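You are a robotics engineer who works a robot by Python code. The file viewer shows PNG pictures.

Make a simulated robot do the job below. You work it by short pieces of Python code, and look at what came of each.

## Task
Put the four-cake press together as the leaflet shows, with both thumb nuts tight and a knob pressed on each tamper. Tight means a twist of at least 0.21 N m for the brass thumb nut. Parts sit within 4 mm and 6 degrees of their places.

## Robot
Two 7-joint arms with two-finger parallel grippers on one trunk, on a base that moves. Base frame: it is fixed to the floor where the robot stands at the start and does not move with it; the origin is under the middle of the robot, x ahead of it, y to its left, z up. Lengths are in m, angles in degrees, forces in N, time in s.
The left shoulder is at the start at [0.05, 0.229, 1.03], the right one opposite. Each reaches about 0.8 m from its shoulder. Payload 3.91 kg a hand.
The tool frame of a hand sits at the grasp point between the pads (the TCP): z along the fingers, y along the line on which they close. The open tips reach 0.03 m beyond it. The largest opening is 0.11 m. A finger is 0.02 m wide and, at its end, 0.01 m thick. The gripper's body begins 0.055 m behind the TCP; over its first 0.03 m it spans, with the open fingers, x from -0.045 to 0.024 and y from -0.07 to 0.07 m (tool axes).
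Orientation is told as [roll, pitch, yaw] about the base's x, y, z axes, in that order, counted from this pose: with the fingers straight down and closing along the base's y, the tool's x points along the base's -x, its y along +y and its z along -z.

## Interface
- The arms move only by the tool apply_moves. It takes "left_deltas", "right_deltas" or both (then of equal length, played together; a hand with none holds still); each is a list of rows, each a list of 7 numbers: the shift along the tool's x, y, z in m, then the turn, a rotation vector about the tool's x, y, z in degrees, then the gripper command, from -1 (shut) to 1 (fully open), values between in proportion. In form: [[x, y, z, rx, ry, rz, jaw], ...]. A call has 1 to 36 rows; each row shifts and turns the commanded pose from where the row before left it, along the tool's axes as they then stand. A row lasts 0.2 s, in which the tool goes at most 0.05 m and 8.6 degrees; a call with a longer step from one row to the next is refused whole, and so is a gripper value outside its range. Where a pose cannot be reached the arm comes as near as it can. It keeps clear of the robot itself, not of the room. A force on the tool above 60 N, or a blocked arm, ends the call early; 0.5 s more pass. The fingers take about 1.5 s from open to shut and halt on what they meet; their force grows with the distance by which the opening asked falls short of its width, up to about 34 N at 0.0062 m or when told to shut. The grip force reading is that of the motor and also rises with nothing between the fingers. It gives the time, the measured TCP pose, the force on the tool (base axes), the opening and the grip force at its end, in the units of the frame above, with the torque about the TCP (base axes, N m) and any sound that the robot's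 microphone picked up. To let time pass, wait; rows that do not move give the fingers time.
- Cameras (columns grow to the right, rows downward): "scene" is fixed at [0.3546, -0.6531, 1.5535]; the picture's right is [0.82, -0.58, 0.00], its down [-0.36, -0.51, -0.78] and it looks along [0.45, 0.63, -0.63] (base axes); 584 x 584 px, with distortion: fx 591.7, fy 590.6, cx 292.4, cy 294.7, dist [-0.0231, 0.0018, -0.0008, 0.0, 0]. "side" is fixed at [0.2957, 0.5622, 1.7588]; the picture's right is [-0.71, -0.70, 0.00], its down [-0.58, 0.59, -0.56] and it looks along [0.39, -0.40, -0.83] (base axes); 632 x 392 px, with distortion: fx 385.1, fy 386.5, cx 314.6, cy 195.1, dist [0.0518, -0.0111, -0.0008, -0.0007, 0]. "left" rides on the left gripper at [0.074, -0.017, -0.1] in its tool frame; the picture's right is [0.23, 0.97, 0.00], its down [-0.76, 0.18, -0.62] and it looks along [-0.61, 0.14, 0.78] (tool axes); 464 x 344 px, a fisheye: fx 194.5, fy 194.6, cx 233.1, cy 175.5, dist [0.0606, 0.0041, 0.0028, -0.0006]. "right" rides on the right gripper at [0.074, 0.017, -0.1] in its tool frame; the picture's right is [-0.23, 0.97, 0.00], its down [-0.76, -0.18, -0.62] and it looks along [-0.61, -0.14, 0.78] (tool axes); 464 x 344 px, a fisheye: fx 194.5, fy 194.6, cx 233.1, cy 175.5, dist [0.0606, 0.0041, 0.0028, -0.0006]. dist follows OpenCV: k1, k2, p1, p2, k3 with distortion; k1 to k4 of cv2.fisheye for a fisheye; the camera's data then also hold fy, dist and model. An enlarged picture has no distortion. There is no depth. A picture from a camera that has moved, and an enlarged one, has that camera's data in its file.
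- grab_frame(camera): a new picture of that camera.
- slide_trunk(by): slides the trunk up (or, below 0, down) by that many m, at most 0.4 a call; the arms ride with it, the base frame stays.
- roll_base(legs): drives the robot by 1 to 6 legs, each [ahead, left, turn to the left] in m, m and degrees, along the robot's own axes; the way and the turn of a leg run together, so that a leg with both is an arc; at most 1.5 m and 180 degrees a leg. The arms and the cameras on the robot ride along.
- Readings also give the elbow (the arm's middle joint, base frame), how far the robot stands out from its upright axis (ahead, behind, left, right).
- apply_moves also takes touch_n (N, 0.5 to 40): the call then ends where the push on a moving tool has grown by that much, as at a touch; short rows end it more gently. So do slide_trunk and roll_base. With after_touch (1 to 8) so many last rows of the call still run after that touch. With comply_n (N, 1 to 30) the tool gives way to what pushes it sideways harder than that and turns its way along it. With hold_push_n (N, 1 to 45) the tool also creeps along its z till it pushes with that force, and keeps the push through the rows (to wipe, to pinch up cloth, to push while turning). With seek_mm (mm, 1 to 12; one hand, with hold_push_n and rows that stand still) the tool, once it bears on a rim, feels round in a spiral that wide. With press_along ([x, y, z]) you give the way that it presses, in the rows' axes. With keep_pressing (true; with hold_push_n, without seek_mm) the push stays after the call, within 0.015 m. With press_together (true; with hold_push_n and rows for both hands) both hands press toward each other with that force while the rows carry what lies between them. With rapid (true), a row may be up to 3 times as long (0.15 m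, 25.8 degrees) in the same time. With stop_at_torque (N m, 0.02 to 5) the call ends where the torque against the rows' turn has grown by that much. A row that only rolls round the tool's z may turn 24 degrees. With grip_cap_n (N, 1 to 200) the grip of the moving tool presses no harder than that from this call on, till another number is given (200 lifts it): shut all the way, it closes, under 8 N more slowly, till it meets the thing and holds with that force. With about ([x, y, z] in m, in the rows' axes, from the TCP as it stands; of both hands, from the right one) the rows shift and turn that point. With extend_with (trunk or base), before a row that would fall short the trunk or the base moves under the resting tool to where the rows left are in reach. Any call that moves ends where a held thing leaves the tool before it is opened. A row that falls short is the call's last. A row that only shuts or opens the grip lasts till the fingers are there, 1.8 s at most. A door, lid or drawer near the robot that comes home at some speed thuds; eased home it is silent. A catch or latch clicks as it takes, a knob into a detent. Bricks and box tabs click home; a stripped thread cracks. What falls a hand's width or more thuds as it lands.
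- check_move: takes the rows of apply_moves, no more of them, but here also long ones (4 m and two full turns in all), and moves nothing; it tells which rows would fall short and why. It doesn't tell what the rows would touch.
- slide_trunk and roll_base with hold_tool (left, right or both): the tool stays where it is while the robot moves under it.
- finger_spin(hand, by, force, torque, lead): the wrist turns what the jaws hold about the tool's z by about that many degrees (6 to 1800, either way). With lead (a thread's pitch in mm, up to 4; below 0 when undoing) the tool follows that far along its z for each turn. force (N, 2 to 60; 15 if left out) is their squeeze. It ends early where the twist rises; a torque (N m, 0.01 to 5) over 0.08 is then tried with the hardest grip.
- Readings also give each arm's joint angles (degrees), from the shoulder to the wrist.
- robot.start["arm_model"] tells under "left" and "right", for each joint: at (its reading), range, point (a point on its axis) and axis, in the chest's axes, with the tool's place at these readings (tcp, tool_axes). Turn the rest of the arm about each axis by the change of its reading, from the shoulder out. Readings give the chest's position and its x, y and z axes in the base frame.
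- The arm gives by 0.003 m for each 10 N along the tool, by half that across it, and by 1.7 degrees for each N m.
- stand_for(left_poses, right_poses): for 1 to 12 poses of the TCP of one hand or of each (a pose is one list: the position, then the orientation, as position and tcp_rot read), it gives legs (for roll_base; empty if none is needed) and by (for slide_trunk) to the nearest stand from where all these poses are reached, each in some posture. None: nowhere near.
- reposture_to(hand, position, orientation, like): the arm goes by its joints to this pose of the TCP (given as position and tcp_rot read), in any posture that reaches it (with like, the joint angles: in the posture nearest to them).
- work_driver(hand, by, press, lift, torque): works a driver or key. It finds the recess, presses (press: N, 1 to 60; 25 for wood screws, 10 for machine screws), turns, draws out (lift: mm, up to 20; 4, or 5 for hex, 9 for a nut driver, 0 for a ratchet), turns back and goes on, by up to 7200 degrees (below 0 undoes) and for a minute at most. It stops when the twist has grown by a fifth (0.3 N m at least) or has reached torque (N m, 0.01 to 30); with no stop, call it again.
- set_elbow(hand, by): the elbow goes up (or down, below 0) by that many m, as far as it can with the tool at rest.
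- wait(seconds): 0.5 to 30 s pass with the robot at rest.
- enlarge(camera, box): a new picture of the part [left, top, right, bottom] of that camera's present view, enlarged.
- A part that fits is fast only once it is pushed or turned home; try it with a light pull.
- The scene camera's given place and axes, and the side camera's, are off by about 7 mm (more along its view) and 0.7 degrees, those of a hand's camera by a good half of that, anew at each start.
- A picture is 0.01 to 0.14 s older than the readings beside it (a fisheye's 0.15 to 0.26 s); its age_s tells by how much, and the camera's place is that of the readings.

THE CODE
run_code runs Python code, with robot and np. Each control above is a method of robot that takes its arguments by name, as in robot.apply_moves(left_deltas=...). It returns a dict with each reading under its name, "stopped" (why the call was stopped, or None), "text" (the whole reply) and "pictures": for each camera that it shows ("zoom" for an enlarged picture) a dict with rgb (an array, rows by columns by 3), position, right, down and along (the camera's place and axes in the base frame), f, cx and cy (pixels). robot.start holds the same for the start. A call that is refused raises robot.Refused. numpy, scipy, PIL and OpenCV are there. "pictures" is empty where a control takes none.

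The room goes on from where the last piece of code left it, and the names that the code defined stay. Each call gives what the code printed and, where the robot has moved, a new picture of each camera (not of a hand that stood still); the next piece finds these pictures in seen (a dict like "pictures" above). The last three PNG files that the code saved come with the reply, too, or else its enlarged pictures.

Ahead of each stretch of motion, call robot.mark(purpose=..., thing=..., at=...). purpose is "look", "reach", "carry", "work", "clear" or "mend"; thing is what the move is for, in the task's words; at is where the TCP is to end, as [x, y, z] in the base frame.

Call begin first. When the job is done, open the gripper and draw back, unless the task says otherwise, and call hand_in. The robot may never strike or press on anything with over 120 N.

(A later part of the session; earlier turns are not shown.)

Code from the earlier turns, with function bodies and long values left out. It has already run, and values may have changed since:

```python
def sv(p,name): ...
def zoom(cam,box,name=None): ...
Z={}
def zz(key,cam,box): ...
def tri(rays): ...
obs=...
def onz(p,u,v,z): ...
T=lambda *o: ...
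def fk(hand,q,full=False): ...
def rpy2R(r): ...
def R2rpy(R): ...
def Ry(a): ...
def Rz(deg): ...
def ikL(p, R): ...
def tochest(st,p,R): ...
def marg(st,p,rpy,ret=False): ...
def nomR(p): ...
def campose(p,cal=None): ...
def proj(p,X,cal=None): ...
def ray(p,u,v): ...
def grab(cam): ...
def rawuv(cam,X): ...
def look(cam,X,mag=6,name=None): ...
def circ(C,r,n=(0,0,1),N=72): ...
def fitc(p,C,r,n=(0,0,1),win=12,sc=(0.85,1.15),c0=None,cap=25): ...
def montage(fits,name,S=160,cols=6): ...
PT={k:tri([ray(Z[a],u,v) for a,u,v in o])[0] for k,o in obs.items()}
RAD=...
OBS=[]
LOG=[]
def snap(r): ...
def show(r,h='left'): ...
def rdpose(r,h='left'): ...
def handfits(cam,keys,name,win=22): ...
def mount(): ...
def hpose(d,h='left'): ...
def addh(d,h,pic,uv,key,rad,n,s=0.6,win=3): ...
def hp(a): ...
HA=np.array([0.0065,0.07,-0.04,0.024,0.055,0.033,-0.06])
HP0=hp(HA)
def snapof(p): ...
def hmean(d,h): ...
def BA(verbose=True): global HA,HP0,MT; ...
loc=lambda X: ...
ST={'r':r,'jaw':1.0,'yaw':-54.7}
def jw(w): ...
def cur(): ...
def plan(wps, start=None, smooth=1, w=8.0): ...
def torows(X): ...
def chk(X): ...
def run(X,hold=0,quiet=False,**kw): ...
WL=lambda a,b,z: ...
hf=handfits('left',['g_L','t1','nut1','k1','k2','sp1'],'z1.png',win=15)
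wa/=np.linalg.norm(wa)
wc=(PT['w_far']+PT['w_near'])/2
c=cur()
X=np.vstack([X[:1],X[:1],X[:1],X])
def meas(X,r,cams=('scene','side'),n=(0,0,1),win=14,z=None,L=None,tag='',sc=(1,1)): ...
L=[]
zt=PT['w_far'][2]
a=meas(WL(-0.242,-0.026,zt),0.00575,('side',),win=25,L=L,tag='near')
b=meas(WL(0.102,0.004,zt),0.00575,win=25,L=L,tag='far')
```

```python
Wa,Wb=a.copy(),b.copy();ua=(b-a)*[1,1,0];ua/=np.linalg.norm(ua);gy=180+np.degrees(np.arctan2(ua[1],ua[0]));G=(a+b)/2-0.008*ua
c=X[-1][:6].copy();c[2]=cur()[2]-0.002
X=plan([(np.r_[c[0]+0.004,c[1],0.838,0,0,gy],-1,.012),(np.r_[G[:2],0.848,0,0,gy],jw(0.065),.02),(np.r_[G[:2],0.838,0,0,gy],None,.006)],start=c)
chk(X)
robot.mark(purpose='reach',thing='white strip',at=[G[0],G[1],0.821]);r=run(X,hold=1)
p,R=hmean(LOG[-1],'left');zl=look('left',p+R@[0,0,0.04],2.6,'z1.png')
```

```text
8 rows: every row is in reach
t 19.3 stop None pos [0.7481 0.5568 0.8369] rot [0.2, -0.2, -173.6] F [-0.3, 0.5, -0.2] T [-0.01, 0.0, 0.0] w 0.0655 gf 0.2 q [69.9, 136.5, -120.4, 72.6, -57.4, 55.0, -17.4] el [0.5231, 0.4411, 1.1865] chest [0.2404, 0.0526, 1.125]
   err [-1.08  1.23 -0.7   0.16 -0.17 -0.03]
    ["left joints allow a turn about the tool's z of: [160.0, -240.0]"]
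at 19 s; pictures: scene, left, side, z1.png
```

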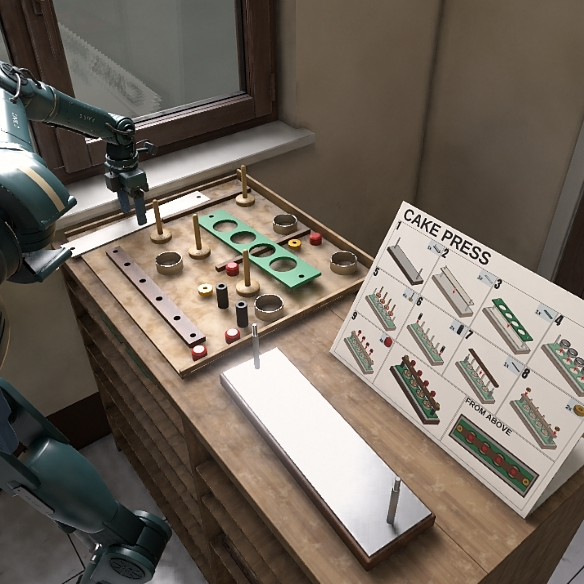

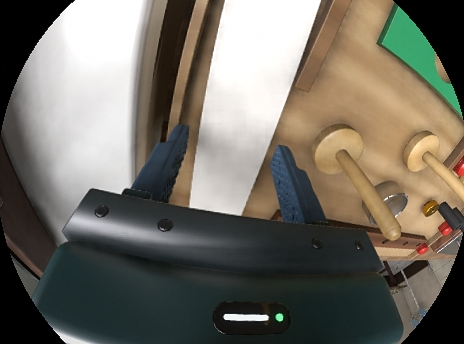

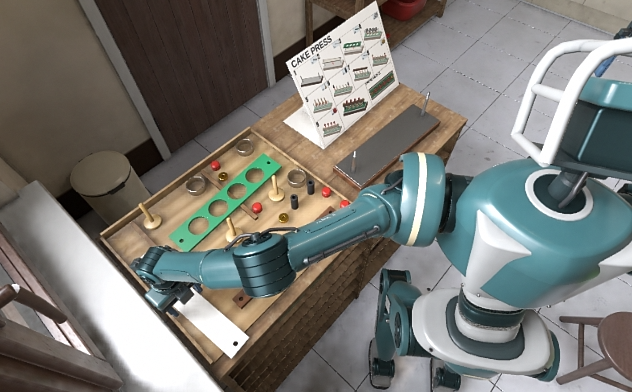

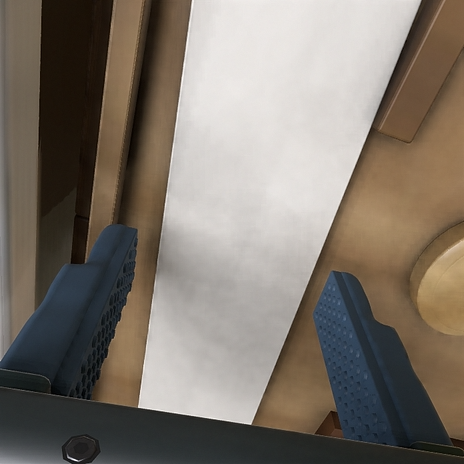

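```python
def intool(pic,u,v,zw=None,zt=None):
    p,R=hpose(LOG[snapof(pic)]);o,d=ray(pic,u,v);o=R.T@(o-p);d=R.T@d
    if zt is None: return R.T@(onz(pic,u,v,zw)-p)
    return o+d*(zt-o[2])/d[2]
print('left edge',[intool(zl,u,v,zt) for u,v in [(191,0),(162,210),(139,405)]])
print('right edge',[intool(zl,u,v,zt) for u,v in [(372,130),(299,300),(252,420)]])
print('rim',[intool(zl,u,v,zt+0.006) for u,v in [(145,0),(113,210)]])
print('tips',[intool(zl,u,v,zt=0.028) for u,v in [(137,229),(104,228),(331,272),(359,279)]])
```

```text
left edge [array([ 0.0699, -0.0271,  0.0417]), array([ 0.0113, -0.0276,  0.0418]), array([-0.0919, -0.0266,  0.0421])]
right edge [array([0.0516, 0.0328, 0.0418]), array([-0.0138,  0.0312,  0.042 ]), array([-0.0903,  0.0316,  0.0422])]
rim [array([ 0.0673, -0.038 ,  0.0356]), array([ 0.0101, -0.0431,  0.0358])]
tips [array([ 0.009 , -0.0337,  0.028 ]), array([ 0.0069, -0.0441,  0.028 ]), array([0.0083, 0.0336, 0.028 ]), array([0.0079, 0.0443, 0.028 ])]
at 19 s; pictures: none, as the robot has not moved
```

```python
def rel(d,jaw=None,start=None):
    c=(ST.get('cmd') if start is None else start).copy();c[:len(d)]+=d;return c
c=X[-1][:6].copy();R=rpy2R(c[3:]);c2=c.copy();c2[:3]+=R@[0,0.003,0.004];c3=c2.copy();c3[2]=0.8185
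X=plan([(c2,None,.003),(c3,None,.0025)],start=c,smooth=0)
r=run(X,touch_n=2.5)
p,R=hmean(LOG[-1],'left');zl=look('left',p+R@[0,0,0.03],2.6,'z1.png')
```

```text
t 21.2 stop None pos [0.7472 0.5529 0.8181] rot [0.1, -0.1, -173.6] F [1.5, -0.6, 1.7] T [-0.09, 0.0, 0.0] w 0.0655 gf 0.1 q [72.0, 135.1, -123.3, 71.9, -57.7, 53.0, -17.0] el [0.5283, 0.4394, 1.18] chest [0.2402, 0.0524, 1.1251]
   err [-0.93  1.7  -0.33  0.03 -0.08  0.02]
    ["left joints allow a turn about the tool's z of: [160.0, -240.0]"]
at 21 s; pictures: scene, left, side, z1.png
```

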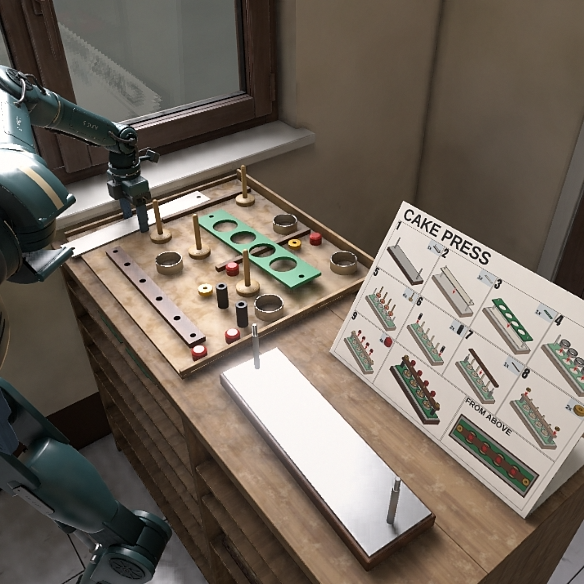

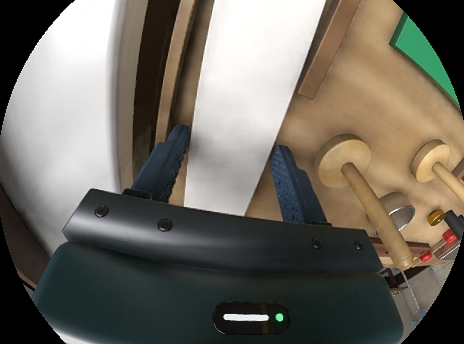

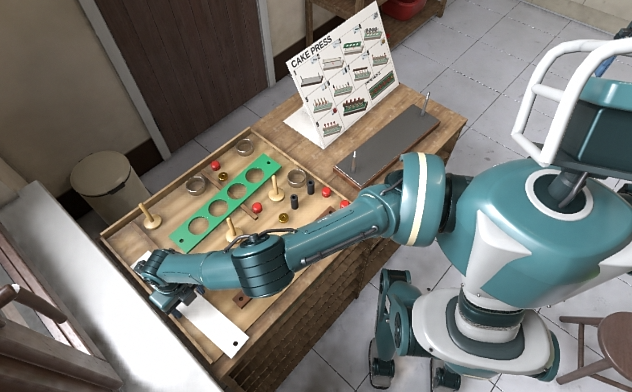

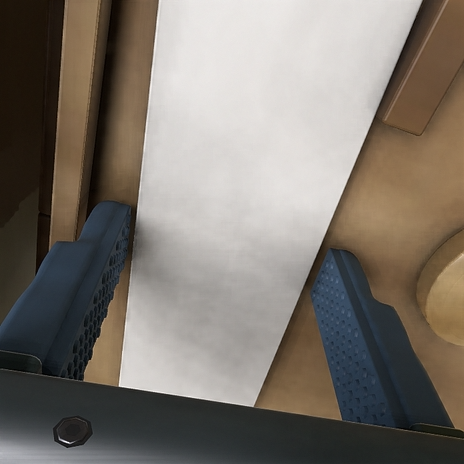

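```python
ST['cmd']=X[-1][:6].copy()
def grip(j,**kw):
    r=robot.apply_moves(left_deltas=[[0,0,0,0,0,0,j]],**kw);ST['r']=r;ST['jaw']=j;snap(r);show(r);return r
r=grip(-1)
L=[];a=meas(Wa,0.00575,('side',),win=15,L=L,tag='near');b=meas(Wb,0.00575,win=15,L=L,tag='far');montage(L,'z1.png')
p,R=hmean(LOG[-1],'left');HL=[R.T@(a-p),R.T@(b-p)];print(HL)
SL,SR=PT['studL'].copy(),PT['studR'].copy();su=(SL-SR)*[1,1,0];su/=np.linalg.norm(su);sy=np.degrees(np.arctan2(su[1],su[0]));SC=(SL+SR)/2;print(SC,sy)
```

```text
t 22.2 stop None pos [0.7463 0.5538 0.8186] rot [-0.1, 0.0, -173.6] F [0.0, 3.1, 2.7] T [-0.03, 0.02, -0.01] w 0.0592 gf 34.1 q [72.0, 135.1, -123.3, 71.9, -57.8, 53.0, -17.0] el [0.5291, 0.4409, 1.1803] chest [0.2403, 0.0527, 1.125]
near [0.5856 0.5367 0.7958]
far [0.9258 0.5762 0.7947] miss [1.7 1.7]
[array([-0.1623, -0.0001,  0.023 ]), array([ 0.1801, -0.0017,  0.0241])]
[ 0.7079 -0.2036  0.9115] 88.17826245280195
at 22 s; pictures: scene, left, side, z1.png
```

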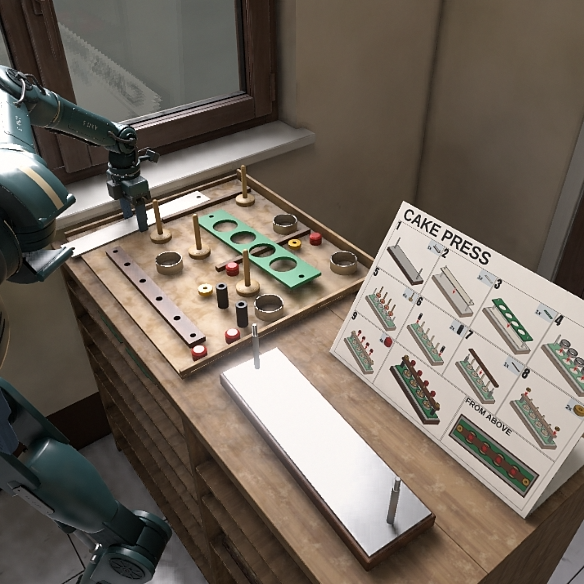

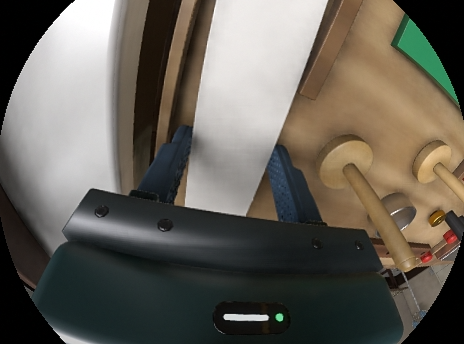

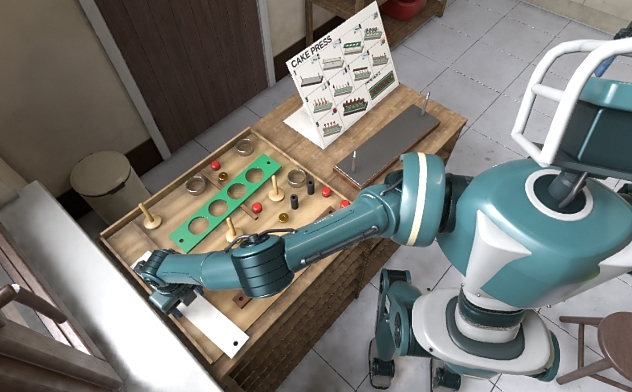

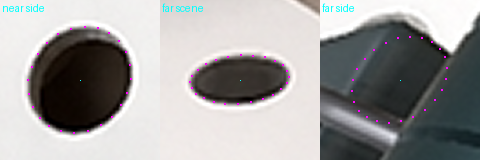

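```python
c=ST['cmd'].copy();c[:2]=cur()[:2]
tgt=np.r_[(SC+0.0097*su)[:2],0.953,0,0,sy]
X=plan([(np.r_[c[:2],0.84,0,0,c[5]],None,.012),(np.r_[c[0]+0.005,c[1]-0.002,0.955,0,0,c[5]],None,.035),([0.82,0.38,0.975,0,0,160],None,.04),([0.82,0.12,0.975,0,0,120],None,.04),(np.r_[0.73,-0.12,0.97,0,0,92],None,.04),(tgt,None,.02)],start=c)
t=chk(X)
if 'every row' in t:
    robot.mark(purpose='carry',thing='white strip',at=[tgt[0],tgt[1],0.845]);r=run(X);ST['cmd']=X[-1][:6].copy()
```

```text
28 rows: every row is in reach
t 28.6 stop None pos [ 0.7077 -0.1936  0.9514] rot [0.0, 0.0, 88.4] F [0.1, -0.8, -1.1] T [0.06, 0.01, 0.01] w 0.0592 gf 33.8 q [73.5, 48.0, -65.3, 100.2, -98.9, 103.9, 12.0] el [0.7593, 0.0939, 1.0747] chest [0.239, 0.0526, 1.1285]
   err [-0.18  0.27 -1.13  0.02 -0.06  0.19]
    ["left joints allow a turn about the tool's z of: [180.0, -160.0]"]
at 29 s; pictures: scene, left, side
```

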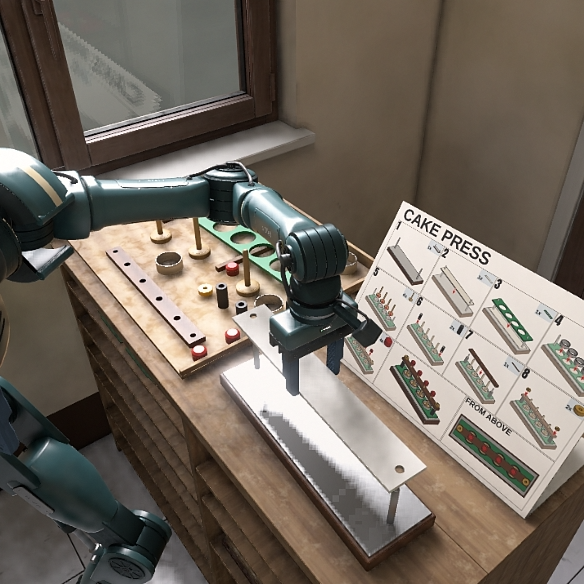

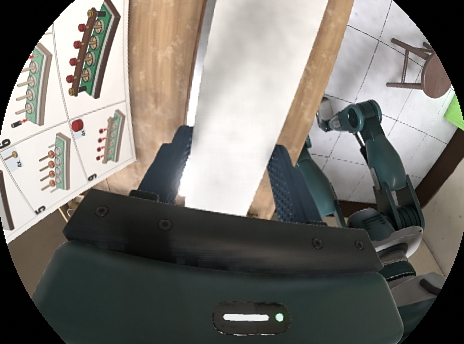

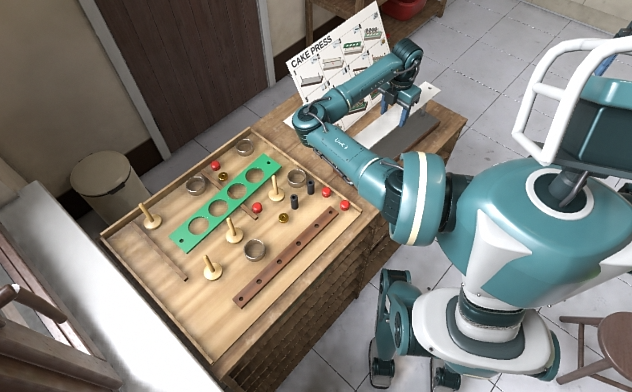

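```python
p,R=hmean(LOG[-1],'left');L=[]
hR=meas(p+R@[0.1817,0,0.023],0.00575,('scene','side','right'),win=14,L=L,tag='R')
hL=meas(p+R@[-0.1623,0,0.023],0.00575,('scene','right'),win=14,L=L,tag='L')
montage(L,'z1.png');print('dR',hR-SR,'dL',hL-SL,np.linalg.norm(hR-hL));print(R.T@(hR-p),R.T@(hL-p))
look('scene',SR+[0,0,0.005],6,'z2.png');look('scene',SL+[0,0,0.005],6,'z3.png')
```

```text
R [ 0.7034 -0.3723  0.9294] miss [2.2 1.7 3.3]
L [ 0.7169 -0.024   0.9246] miss [1.2 1.2]
dR [0.001  0.0032 0.0178] dL [0.0035 0.0077 0.0132] 0.3485666273479578
[ 0.1787 -0.0005  0.0223] [-0.1698 -0.004   0.0274]
at 29 s; pictures: z1.png, z2.png, z3.png
```

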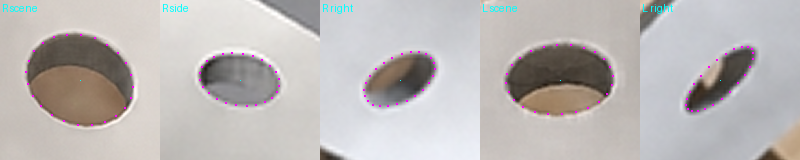

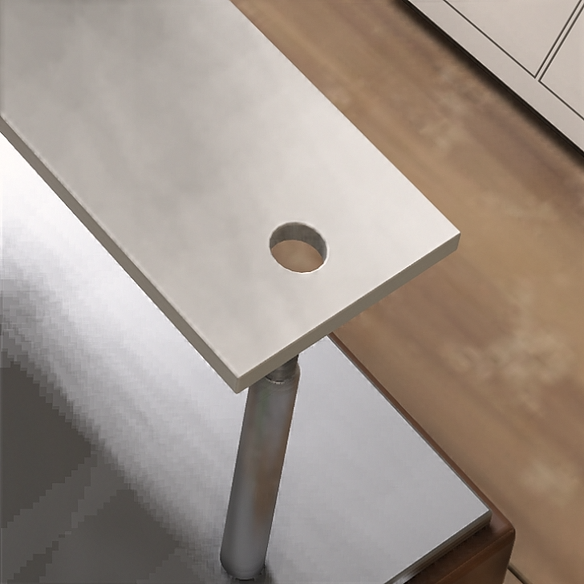

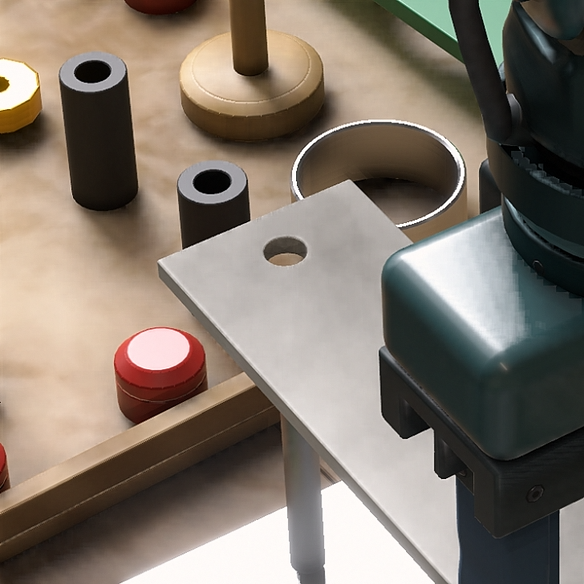

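```python
F=dict(L)
hR,e=tri([ray(F[k]['p'],*F[k]['uv']) for k in('R scene','R side')]);print(hR-SR,e)
for dz in(-0.002,0,0.002):
    x=onz(F['L scene']['p'],*F['L scene']['uv'],hR[2]+dz);print(dz,x-SL,np.linalg.norm(x-hR),R.T@(x-p))
print(R.T@(hR-p))
hf=handfits('right',['bar_L','bar1','bar2','bar3','bar4','bar_R','k1','k2','sp1','sp2','nut1','t1','t2','t3','g_L'],'z1.png',win=12)
d=LOG[-1];L=[]
for cam in('scene','side'):
    d['z'+cam]=look(cam,p+R@[0,0,-0.05],6,f'z_{cam}.png')
    print({k:np.round(proj(d['z'+cam],p+R@v)).tolist() for k,v in HP0.items() if k[0]=='b'},{(sx,sy):np.round(proj(d['z'+cam],p+R@[sx*HA[0],sy*(HA[1]-(0.1097-0.0592)/2),HA[2]])).tolist() for sx in(1,-1) for sy in(1,-1)})
```

```text
[0.0009 0.0008 0.0178] [np.float64(0.00010072022904871462), np.float64(0.00010072022904868937)]
-0.002 [0.0009 0.0034 0.016 ] 0.3464722807159349 [-0.1654 -0.0016  0.0246]
0 [-0.0002  0.0014  0.018 ] 0.34442422686334245 [-0.1633 -0.0005  0.0226]
0.002 [-0.0014 -0.0006  0.02  ] 0.3423913570712427 [-0.1613  0.0007  0.0206]
[ 0.1811 -0.0005  0.0222]
{'b0': [521.0, 218.0], 'b1': [447.0, 253.0], 'b2': [258.0, 344.0], 'b3': [178.0, 383.0]} {(1, 1): [133.0, 386.0], (1, -1): [471.0, 224.0], (-1, 1): [105.0, 356.0], (-1, -1): [442.0, 198.0]}
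{'b0': [278.0, 99.0], 'b1': [312.0, 120.0], 'b2': [397.0, 172.0], 'b3': [432.0, 194.0]} {(1, 1): [403.0, 237.0], (1, -1): [250.0, 140.0], (-1, 1): [388.0, 248.0], (-1, -1): [235.0, 151.0]}
at 29 s; pictures: z1.png, z_scene.png, z_side.png
```

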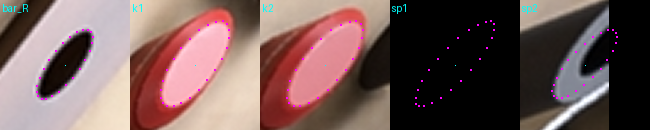

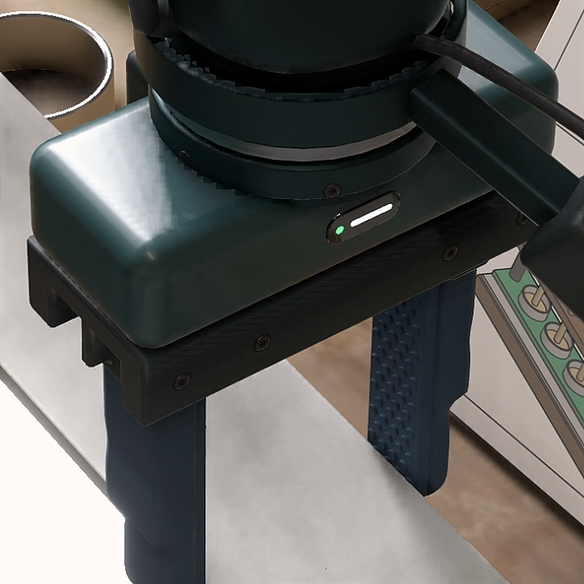

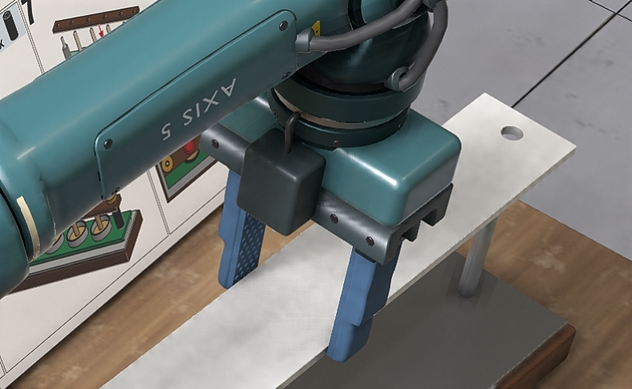

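```python
_hp=hp
def hp(a):
    D=_hp(a)
    for i in range(4): D[f'c{i}']=D[f'b{i}']*[-1,1,1]
    return D
HP0=hp(HA);L=[]
for key,uv in (('b3',(182,382)),('b2',(263,343)),('b1',(450,253))): addh(d,'left',d['zscene'],uv,key,.0022,(1,0,0),s=1.0,win=2)
for key,uv in (('c0',(216,143)),('c2',(335,219)),('c3',(370,241))): addh(d,'left',d['zside'],uv,key,.0022,(1,0,0),s=1.0,win=2)
montage(L,'z1.png')
for k in('bar_R','k1','k2'): OBS.append((hf[k]['p'],hf[k]['uv'],k,0.6))
BA(['studL','studR','g_L','g_R'])
SL,SR=PT['studL'].copy(),PT['studR'].copy()
hR,e=tri([ray(F[k]['p'],*F[k]['uv']) for k in('R scene','R side')]);print(hR-SR,e,tri([ray(F[k]['p'],*F[k]['uv']) for k in('R scene','R side','R right')]))
x,e=tri([ray(F[k]['p'],*F[k]['uv']) for k in('L scene','L right')]);print(x-SL,e,np.linalg.norm(x-hR))
c=ST['cmd'].copy();c1=c+[-0.0002,-0.0009,-0.006,0,0,-0.23];c2=c1.copy();c2[2]=0.885
X=plan([(c1,None,.003),(c2,None,.005)],start=c,smooth=0);r=run(X,touch_n=4);ST['cmd']=X[-1][:6].copy()
```

```text
scene [-3.6  4.6 11.8] [ 0.18 -0.13  0.38] +- [0.5 1.7 1.5] [0.03 0.03 0.04]
side [ 5.1  2.2 -0.8] [-0.12 -0.25  0.38] +- [1.  1.5 1.9] [0.04 0.05 0.03]
left [1.3 2.2 1.2] [-0.22  0.03  0.1 ] +- [0.2 1.4 1.7] [0.05 0.05 0.05]
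right [ 1.5  0.4 -1. ] [0.22 0.12 0.3 ] +- [1.  1.9 2.2] [0.12 0.13 0.1 ]
HA [ 0.0055  0.072  -0.0518  0.023   0.0458  0.0252 -0.0667] cost 36.256614234466376 n 125
D {(0, 'left'): [-0.16, 0.07, -0.1, -0.0, 0.01, 0.02], (0, 'right'): [-0.17, 0.48, -0.08, -0.01, 0.01, 0.02], (2, 'left'): [-0.03, -0.56, -1.08, -0.01, 0.02, -0.08], (3, 'left'): [-0.02, 0.19, 1.33, -0.03, 0.02, 0.05], (9, 'right'): [0.08, -0.08, 0.03, -0.0, -0.01, -0.02], (9, 'left'): [0.36, -0.13, 0.14, 0.0, 0.01, -0.0]}
big [('side', 'studL', None, [3.1, 0.1])]
studL [ 0.7132 -0.0316  0.9117] [0.3 0.3 2.2]
studR [ 0.7021 -0.3751  0.9119] [0.4 0.4 2.2]
g_L [0.904  0.4686 0.7995] [0.4 0.4 2.2]
g_R [0.922  0.1262 0.8202] [0.4 0.3 2.2]
len 0.3436486167200952
[0.0009 0.0008 0.0178] [np.float64(0.0001031802942154968), np.float64(0.00010318029421537678)] (array([ 0.7031, -0.3723,  0.9298]), [np.float64(0.0018435549680332795), np.float64(0.001401404568867253), np.float64(0.0027201356882314127)])
[0.0021 0.0054 0.0153] [np.float64(0.0010030749580548157), np.float64(0.0010030749580549727)] 0.3483206847831649
t 32.0 stop None pos [ 0.707  -0.1951  0.8839] rot [0.1, -0.3, 87.9] F [-0.6, 2.1, -1.3] T [0.1, -0.02, 0.03] w 0.0592 gf 33.9 q [66.7, 47.7, -68.5, 98.9, -104.6, 96.3, 10.2] el [0.7499, 0.0998, 1.0475] chest [0.239, 0.053, 1.1285]
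   err [-0.85  0.22 -1.02  0.1  -0.25 -0.04]
    ["left joints allow a turn about the tool's z of: [180.0, -170.0]"]
at 32 s; pictures: scene, left, side, z1.png
```

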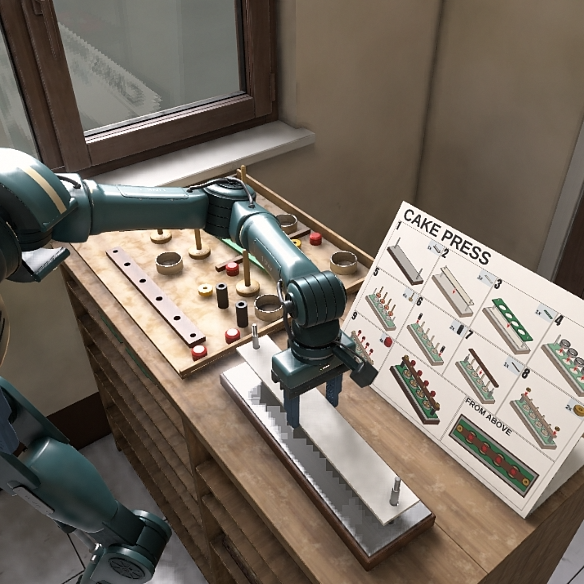

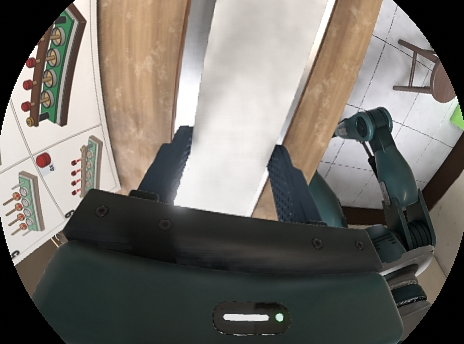

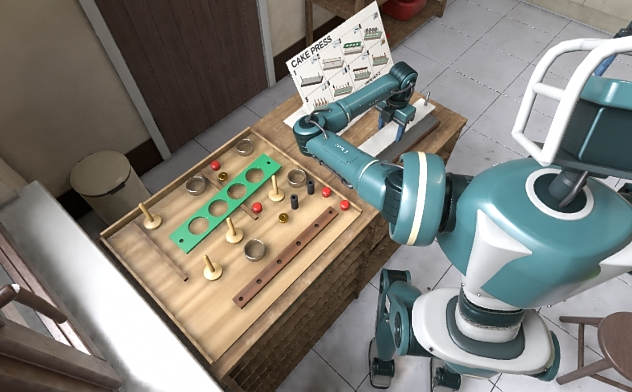

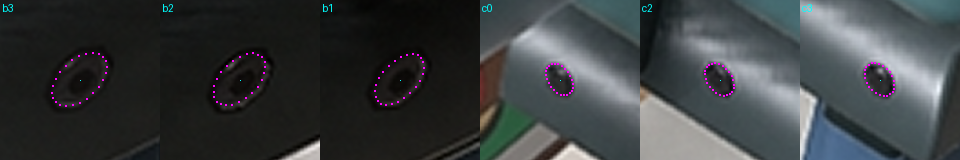

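```python
c=ST['cmd'].copy();c1=c+[0.0004,0.0005,-0.03,0,0,0];c2=c1.copy();c2[2]=0.838
X=plan([(c1,None,.005),(c2,None,.003)],start=c,smooth=0);r=run(X,touch_n=4)
look('scene',SR+[0,0,-0.07],5,'z2.png');look('scene',SL+[0,-0.02,-0.07],5,'z3.png');
```

```text
t 34.1 stop stopped in row 8 (left hand): the force on the tool changed by as much as was asked; the commanded pose now lies on the row's line, as far along as the tool got pos [ 0.7087 -0.1972  0.8538] rot [0.3, -0.1, 88.1] F [-0.3, -0.3, -1.9] T [-0.02, -0.02, 0.03] w 0.0592 gf 33.5 q [63.9, 47.5, -69.8, 97.5, -106.8, 92.6, 9.4] el [0.7529, 0.102, 1.0353] chest [0.239, 0.0527, 1.1284]
   err [ 1.11 -1.99 15.76  0.27 -0.12  0.11]
    ["left joints allow a turn about the tool's z of: [180.0, -170.0]", "stopped in row 8 (left hand): the force on the tool changed by as much as was asked; the commanded pose now lies on the row's line, as far along as the tool got"]
at 34 s; pictures: scene, left, side, z2.png, z3.png
```

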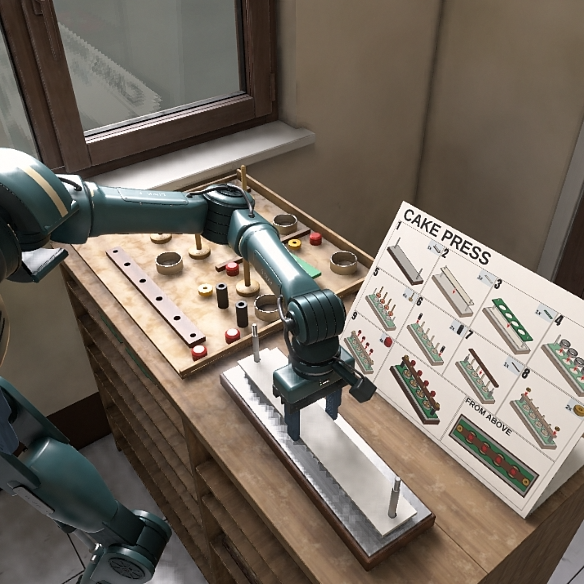

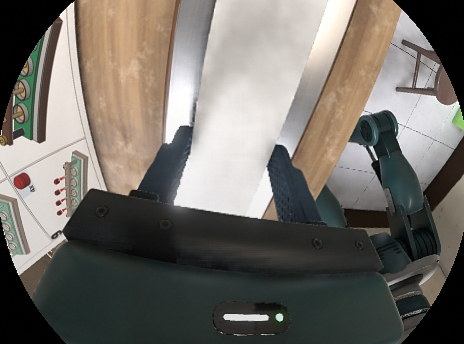

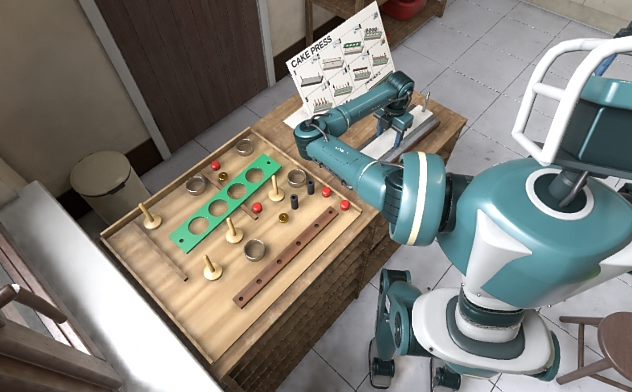

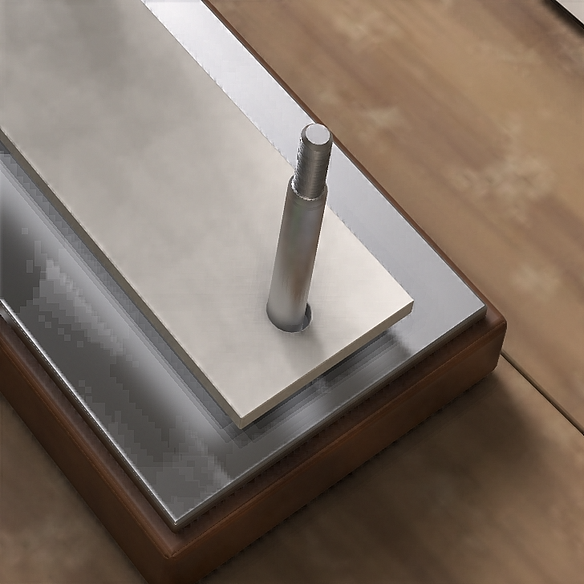

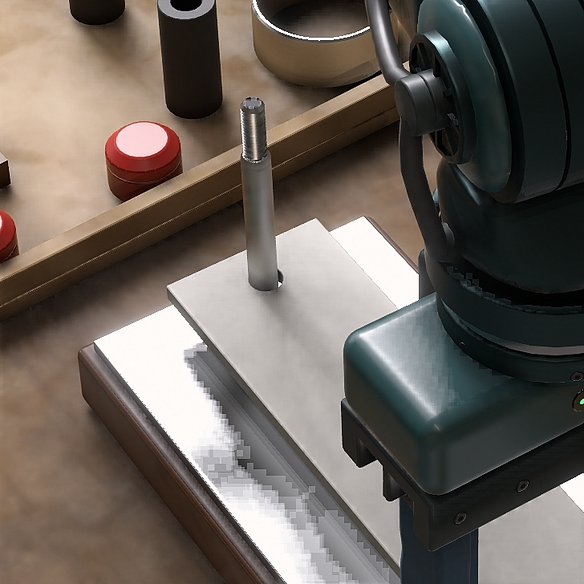

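```python
def studs(name=None):
    L=[];o=[]
    for k,S in(('L',SL),('R',SR)):
        f=fitc(look('scene',S),S,0.003,win=10,sc=(1,1));L.append((k,f));o.append(onz(f['p'],*f['uv'],S[2]))
    if name: montage(L,name)
    print('studs moved mm',np.round((o[0]-SL)*1000,1),np.round((o[1]-SR)*1000,1));return o
o=studs('z1.png')
c=cur();c1=c+[-0.0006,0.0008,-0.003,0,0,0];c2=c1.copy();c2[2]=0.838
X=plan([(c1,None,.003),(c2,None,.002)],start=c,smooth=0);r=run(X,touch_n=5)
look('scene',SR+[0,0,-0.07],5,'z2.png');look('scene',SL+[0,-0.02,-0.07],5,'z3.png');
```

```text
studs moved mm [-0.1 -0.1  0. ] [0. 0. 0.]
t 36.4 stop stopped in row 8 (left hand): the force on the tool changed by as much as was asked; the commanded pose now lies on the row's line, as far along as the tool got pos [ 0.7093 -0.1946  0.8419] rot [-0.2, 0.2, 88.1] F [-0.8, -0.8, 0.2] T [0.1, 0.08, 0.04] w 0.0592 gf 33.5 q [62.7, 47.6, -70.3, 97.5, -108.1, 91.2, 9.4] el [0.7476, 0.1023, 1.0305] chest [0.2389, 0.0528, 1.1284]
   err [-0.08  1.69  4.49 -0.37  0.26  0.06]
    ["left joints allow a turn about the tool's z of: [180.0, -170.0]", "stopped in row 8 (left hand): the force on the tool changed by as much as was asked; the commanded pose now lies on the row's line, as far along as the tool got"]
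at 36 s; pictures: scene, left, side, z1.png, z2.png, z3.png
```

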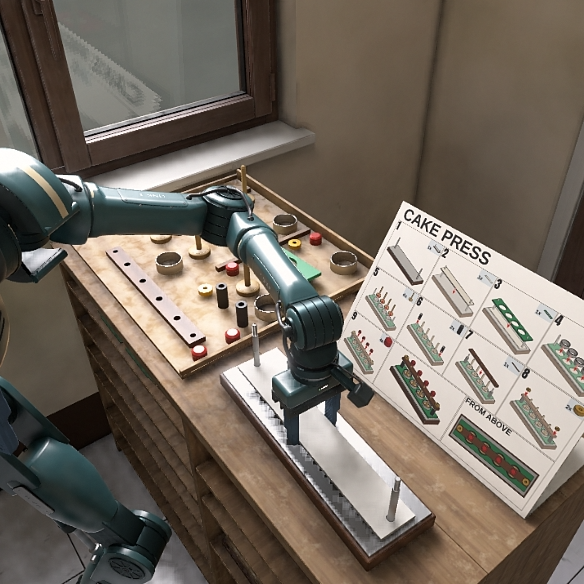

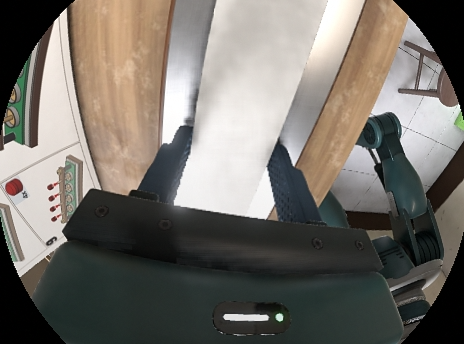

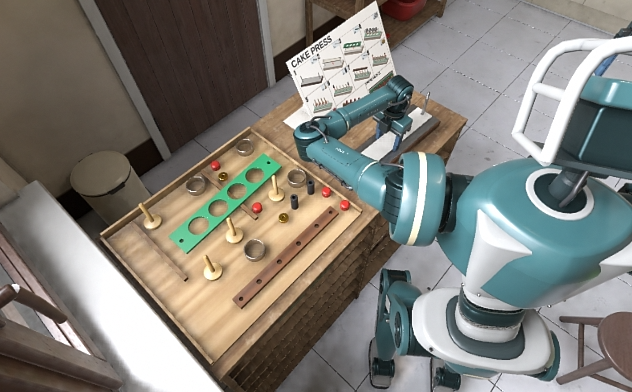

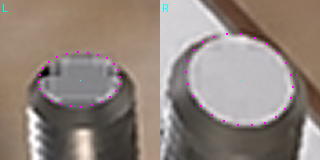

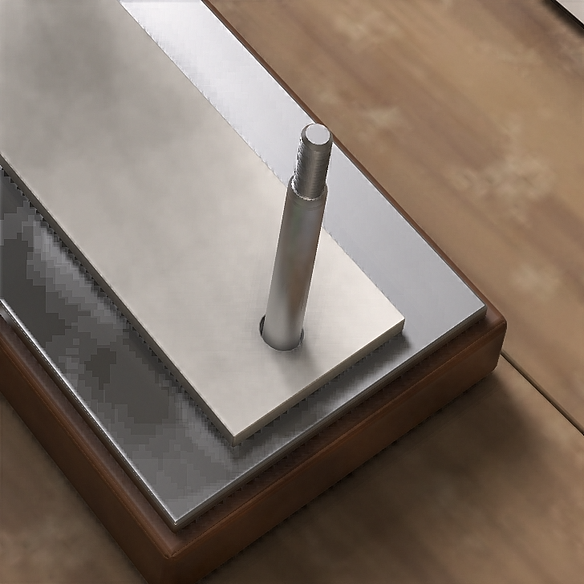

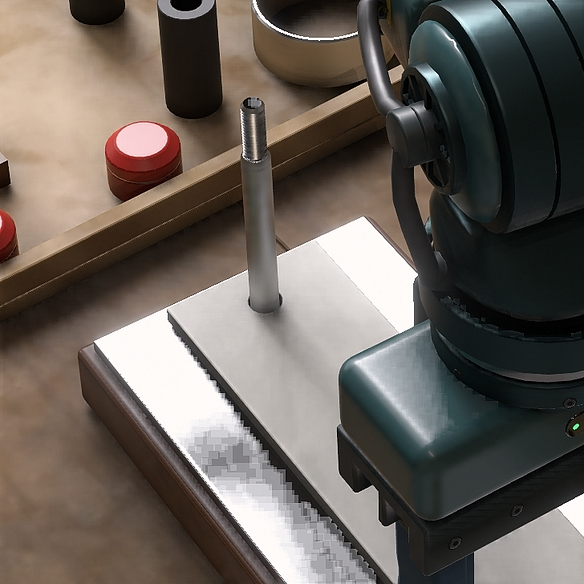

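```python
print('divider near end',T(('s6',324,388),('d2',377,264)),T(('s6',340,399),('d2',384,259)),'far end',T(('s3',393,159),('d2',211,124)))
print('green corners',[T(*obs[k]) for k in('g_c1','g_c2','g_c3')])
for k in sorted(PT): print(k,PT[k],round(RAD.get(k,0)*2000,1))
```

```text
divider near end (array([0.8085, 0.28  , 0.8025]), [np.float64(2.371215188176828e-05), np.float64(2.3712151881631413e-05)]) (array([0.8093, 0.2713, 0.8017]), [np.float64(0.0009000856789022342), np.float64(0.0009000856789023661)]) far end (array([1.059 , 0.2894, 0.803 ]), [np.float64(0.0005121739905904393), np.float64(0.0005121739905903532)])
green corners [(array([0.9423, 0.4858, 0.7982]), [np.float64(0.0007192693257845827), np.float64(0.0007192693257844213)]), (array([0.9618, 0.112 , 0.821 ]), [np.float64(0.0006545141931559156), np.float64(0.0006545141931557291)]), (array([0.8832, 0.1082, 0.8201]), [np.float64(0.0005224500380538765), np.float64(0.0005224500380540454)])]
bar1 [0.6592 0.3988 0.8027] 13.7
bar2 [0.6613 0.3248 0.8026] 13.8
bar3 [0.6634 0.251  0.8027] 13.8
bar4 [0.6655 0.1772 0.8027] 13.9
bar_L [0.6575 0.4596 0.8026] 11.1
bar_R [0.6673 0.1163 0.8027] 11.3
g1 [0.9073 0.4079 0.803 ] 58.6
g2 [0.9111 0.3342 0.8076] 58.8
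g3 [0.9151 0.2606 0.812 ] 59.0
g4 [0.919  0.187  0.8163] 59.3
g_L [0.904  0.4686 0.7995] 11.6
g_R [0.922  0.1262 0.8202] 11.8
g_c1 [0.9447 0.4832 0.7981] 0
g_c2 [0.9667 0.109  0.8216] 0
g_c3 [0.8877 0.105  0.8207] 0
k1 [0.6549 0.0689 0.8118] 19.1
k2 [0.7261 0.0725 0.8118] 19.0
k3 [0.8339 0.2526 0.8118] 19.1
k4 [1.0458 0.2418 0.8118] 19.8
nut1 [0.7527 0.2239 0.8054] 9.1
nut2 [0.9949 0.252  0.8054] 9.1
r1 [1.0234 0.3308 0.8143] 52.9
r2 [0.8253 0.1004 0.8143] 55.7
r3 [0.7344 0.3495 0.8143] 53.0
r4 [1.0365 0.1297 0.8143] 54.8
sp1 [0.7625 0.1702 0.8404] 11.9
sp2 [0.7645 0.1004 0.8404] 12.0
studL [ 0.7132 -0.0316  0.9117] 6.1
studR [ 0.7021 -0.3751  0.9119] 6.1
t1 [0.7687 0.4631 0.8924] 6.2
t2 [0.8109 0.3569 0.8924] 6.0
t3 [0.8276 0.1824 0.8924] 6.0
t4 [1.0127 0.4895 0.8924] 6.4
w_c1 [0.6389 0.5873 0.7963] 0
w_c2 [0.6403 0.5281 0.7961] 0
w_c3 [1.0132 0.596  0.7961] 0
w_far [0.9974 0.5692 0.7964] 11.5
w_near [0.6539 0.5624 0.7964] 11.5
at 36 s; pictures: none, as the robot has not moved
```

```python
FLOOR=0.7904;TIP=0.0283
gu=PT['g_L']-PT['g_R'];gu/=np.linalg.norm(gu);gyaw=np.degrees(np.arctan2(gu[1],gu[0]));gp=np.degrees(np.arcsin(-gu[2]));Rg=rpy2R([0,gp,gyaw]);print(gyaw,gp,Rg[:,0],gu)
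Gc=(PT['g_L']+PT['g_R'])/2+0.008*gu;Gt=Gc-Rg[:,2]*0.0183
robot.mark(purpose='clear',thing='white strip',at=[0.709,-0.195,0.96])
r=grip(jw(0.072))
c=cur()
X=plan([(np.r_[c[:2],0.93,0,0,c[5]],jw(0.092),.035),([0.76,-0.10,0.975,0,0,90],None,.045),([0.88,0.20,0.975,0,gp,gyaw],None,.045),(np.r_[Gt-Rg[:,2]*0.11,0,gp,gyaw],None,.045),(np.r_[Gt-Rg[:,2]*0.03,0,gp,gyaw],None,.03),(np.r_[Gt-Rg[:,2]*0.018,0,gp,gyaw],None,.012)],start=c)
t=chk(X)
if 'every row' in t:
    robot.mark(purpose='reach',thing='green plate',at=Gt.tolist());r=run(X);ST['cmd']=X[-1][:6].copy()
    p,R=hmean(LOG[-1],'left');zl=look('left',p+R@[0,0,0.03],2.2,'z1.png')
```

```text
93.01162530360625 3.460494193749588 [ 0.0524 -0.9968  0.0604] [-0.0524  0.9968 -0.0604]
t 36.9 stop None pos [ 0.7094 -0.1945  0.8418] rot [-0.1, 0.2, 88.1] F [0.3, -0.2, 0.0] T [-0.01, 0.02, 0.02] w 0.0724 gf 0.1 q [62.7, 47.6, -70.3, 97.5, -108.0, 91.2, 9.4] el [0.7476, 0.1023, 1.0305] chest [0.2389, 0.0528, 1.1284]
20 rows: every row is in reach
t 41.4 stop None pos [0.9145 0.305  0.8455] rot [-0.3, 3.4, 92.6] F [0.6, -1.1, -0.8] T [0.01, 0.04, 0.04] w 0.0923 gf 0.1 q [69.0, 111.1, -98.2, 78.6, -72.6, 63.1, -70.3] el [0.6477, 0.3864, 1.1589] chest [0.2406, 0.053, 1.1285]
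   err [ 1.21 -1.16  0.01 -0.26 -0.05 -0.4 ]
    ["left joints allow a turn about the tool's z of: [100.0, -250.0]"]
at 41 s; pictures: scene, left, side, z1.png
```

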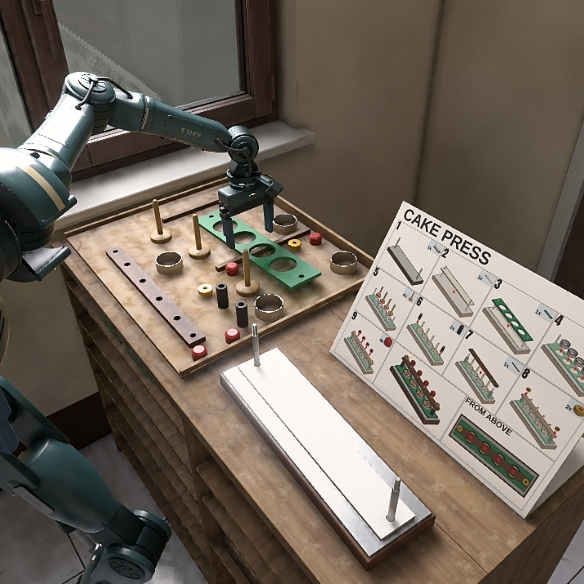

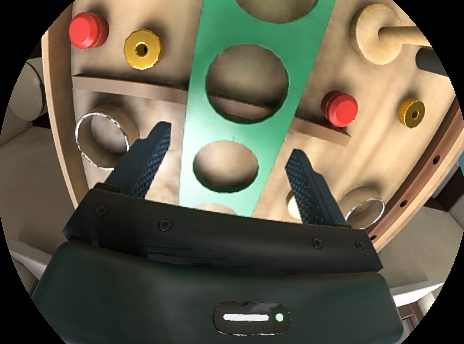

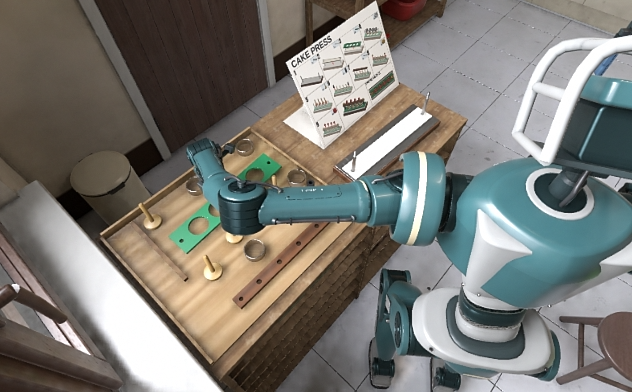

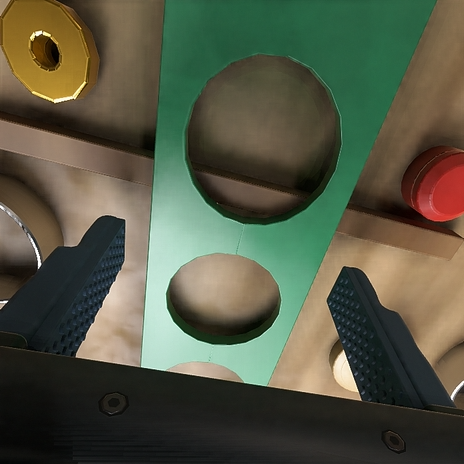

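```python
hf=handfits('left',['k3','k4','nut1','nut2','g2','g3','r1','r3','bar2','bar3','bar4'],'z1.png',win=12)
for k,f in hf.items(): print(k,np.round(f['uv']-proj(f['p'],PT[k]),1),f['p']['f'])
def look2(k,mag,cam='left'): return look(cam,PT[k],mag)
L=[]
for k in('g2','g3','r1'):
    f=fitc(look2(k,3),PT[k],RAD[k] if k[0]=='g' else 0.0275,(0,0.06,1) if k[0]=='g' else (0,0,1),win=8,sc=(0.97,1.03));L.append((k,f));print(k,np.round(f['uv']-proj(f['p'],PT[k]),1),f['r']*2)
montage(L,'z2.png',S=300)
look('left',PT['nut2'],6,'z3.png');
```

```text
k3 [-4.4 10. ] 728.2
k4 [3.1 8.5] 302.1
nut1 [-1.9  1.9] 231.8
nut2 [2.2 8.8] 598.5
g2 [-0.4  6.6] 1139.1
g3 [-0.2  8.5] 927.3
r1 [1.5 9.4] 703.7
r3 [0.2 3.9] 694.0
bar2 [-2.8  3.1] 519.3
bar3 [-1.9  1.6] 199.4
bar4 [-3.5  3.2] 236.8
g2 [-0.3  3.1] 0.058117147838613506
g3 [0.  5.7] 0.05759791916751027
r1 [-0.2  0.7] 0.05350565256286821
at 41 s; pictures: z1.png, z2.png, z3.png
```

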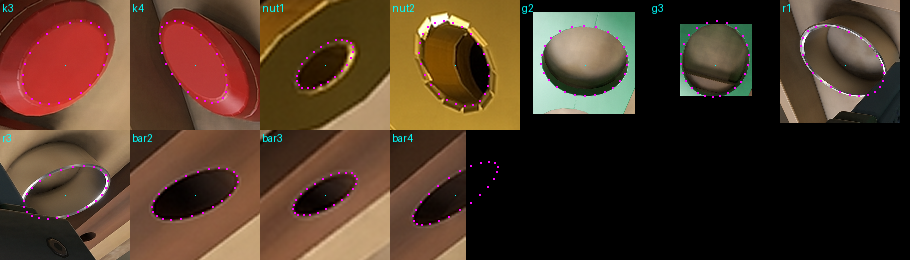

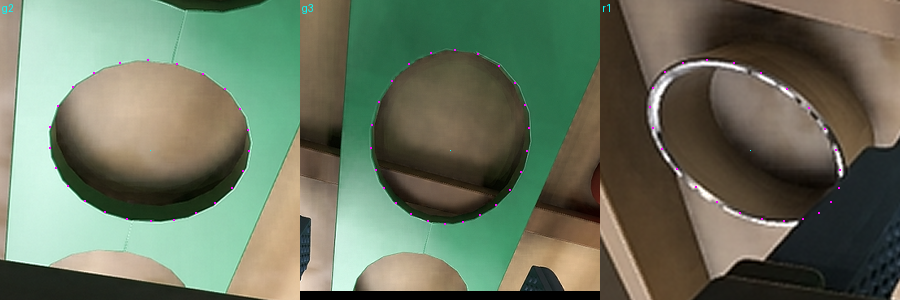

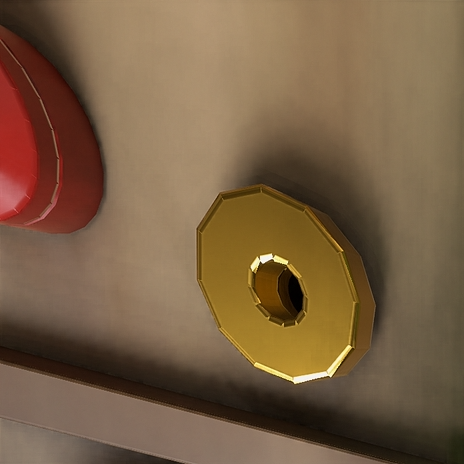

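```python
for k,s in (('k3',2),('k4',1.5),('nut1',1),('nut2',2),('bar2',.7),('bar3',.7)): OBS.append((hf[k]['p'],hf[k]['uv'],k,s))
for k,f in L[:2]: OBS.append((f['p'],f['uv'],k,1.0))
BA(['studL','studR','g_L','g_R','nut2'])
c=ST['cmd'].copy();e=cur()-c
X=plan([(np.r_[Gt-e[:3]*[1,1,0]*0.8,0.15,gp,gyaw+0.25],None,.008)],start=c);r=run(X);ST['cmd']=X[-1][:6].copy()
r=grip(-1)
p,R=hmean(LOG[-1],'left');L=[]
a=meas(PT['g_L'],0.0058,n=(0,.06,1),L=L,tag='L');b=meas(PT['g_R'],0.0058,n=(0,.06,1),L=L,tag='R');montage(L,'z1.png');print(R.T@(a-p),R.T@(b-p))
```

```text
scene [-3.7  4.6 11.2] [ 0.18 -0.11  0.39] +- [0.5 1.7 1.5] [0.03 0.03 0.04]
side [ 4.8  2.4 -1.3] [-0.1  -0.24  0.4 ] +- [0.9 1.4 1.8] [0.04 0.05 0.03]
left [1.4 1.9 0.9] [-0.22  0.01  0.1 ] +- [0.2 1.3 1.7] [0.05 0.04 0.04]
right [ 1.4  0.1 -1.2] [0.22 0.13 0.31] +- [1.  1.9 2.1] [0.12 0.13 0.1 ]
HA [ 0.0055  0.0719 -0.0519  0.023   0.0459  0.0252 -0.0669] cost 37.96760618210794 n 133
D {(0, 'left'): [-0.1, 0.08, -0.12, -0.0, 0.01, 0.01], (0, 'right'): [-0.15, 0.47, -0.09, -0.01, 0.01, 0.02], (2, 'left'): [-0.01, -0.8, -1.01, -0.01, 0.02, -0.08], (3, 'left'): [0.08, 0.29, 1.2, -0.03, 0.01, 0.04], (9, 'right'): [0.08, -0.09, 0.02, -0.01, -0.01, -0.02], (14, 'left'): [-0.2, 0.0, 0.09, -0.0, 0.01, 0.01], (9, 'left'): [0.35, -0.11, 0.1, 0.0, 0.01, -0.0]}
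big [('side', 'studL', None, [3.1, 0.0])]
studL [ 0.7133 -0.0317  0.9118] [0.3 0.3 2.1]
studR [ 0.7021 -0.3754  0.912 ] [0.4 0.4 2.1]
g_L [0.9044 0.4686 0.7995] [0.4 0.3 2.1]
g_R [0.9223 0.1261 0.8203] [0.3 0.3 2.1]
nut2 [0.9952 0.2517 0.8055] [0.4 0.4 2.1]
len 0.3438306994351053
t 42.7 stop None pos [0.912  0.3077 0.8286] rot [-0.3, 3.2, 92.7] F [0.0, 0.8, 0.1] T [0.0, -0.01, 0.0] w 0.0923 gf 0.0 q [68.7, 109.8, -101.2, 77.9, -71.4, 59.9, -70.8] el [0.6518, 0.3844, 1.1576] chest [0.2406, 0.053, 1.1285]
   err [-0.08  0.07 -0.09 -0.44 -0.23 -0.58]
    ["left joints allow a turn about the tool's z of: [100.0, -250.0]"]
t 43.7 stop None pos [0.9122 0.3075 0.8284] rot [-0.2, 3.5, 93.1] F [0.1, -0.1, -0.5] T [0.01, -0.07, 0.0] w 0.0798 gf 33.7 q [68.6, 109.7, -101.3, 77.7, -71.1, 59.9, -70.5] el [0.6517, 0.3814, 1.1596] chest [0.2406, 0.053, 1.1285]
L [0.9038 0.4683 0.7997] miss [0. 0.]
R [0.9218 0.1258 0.82  ] miss [0. 0.]
[-0.1627 -0.0002  0.0187] [0.1809 0.0002 0.0194]
at 44 s; pictures: scene, left, side, z1.png
```

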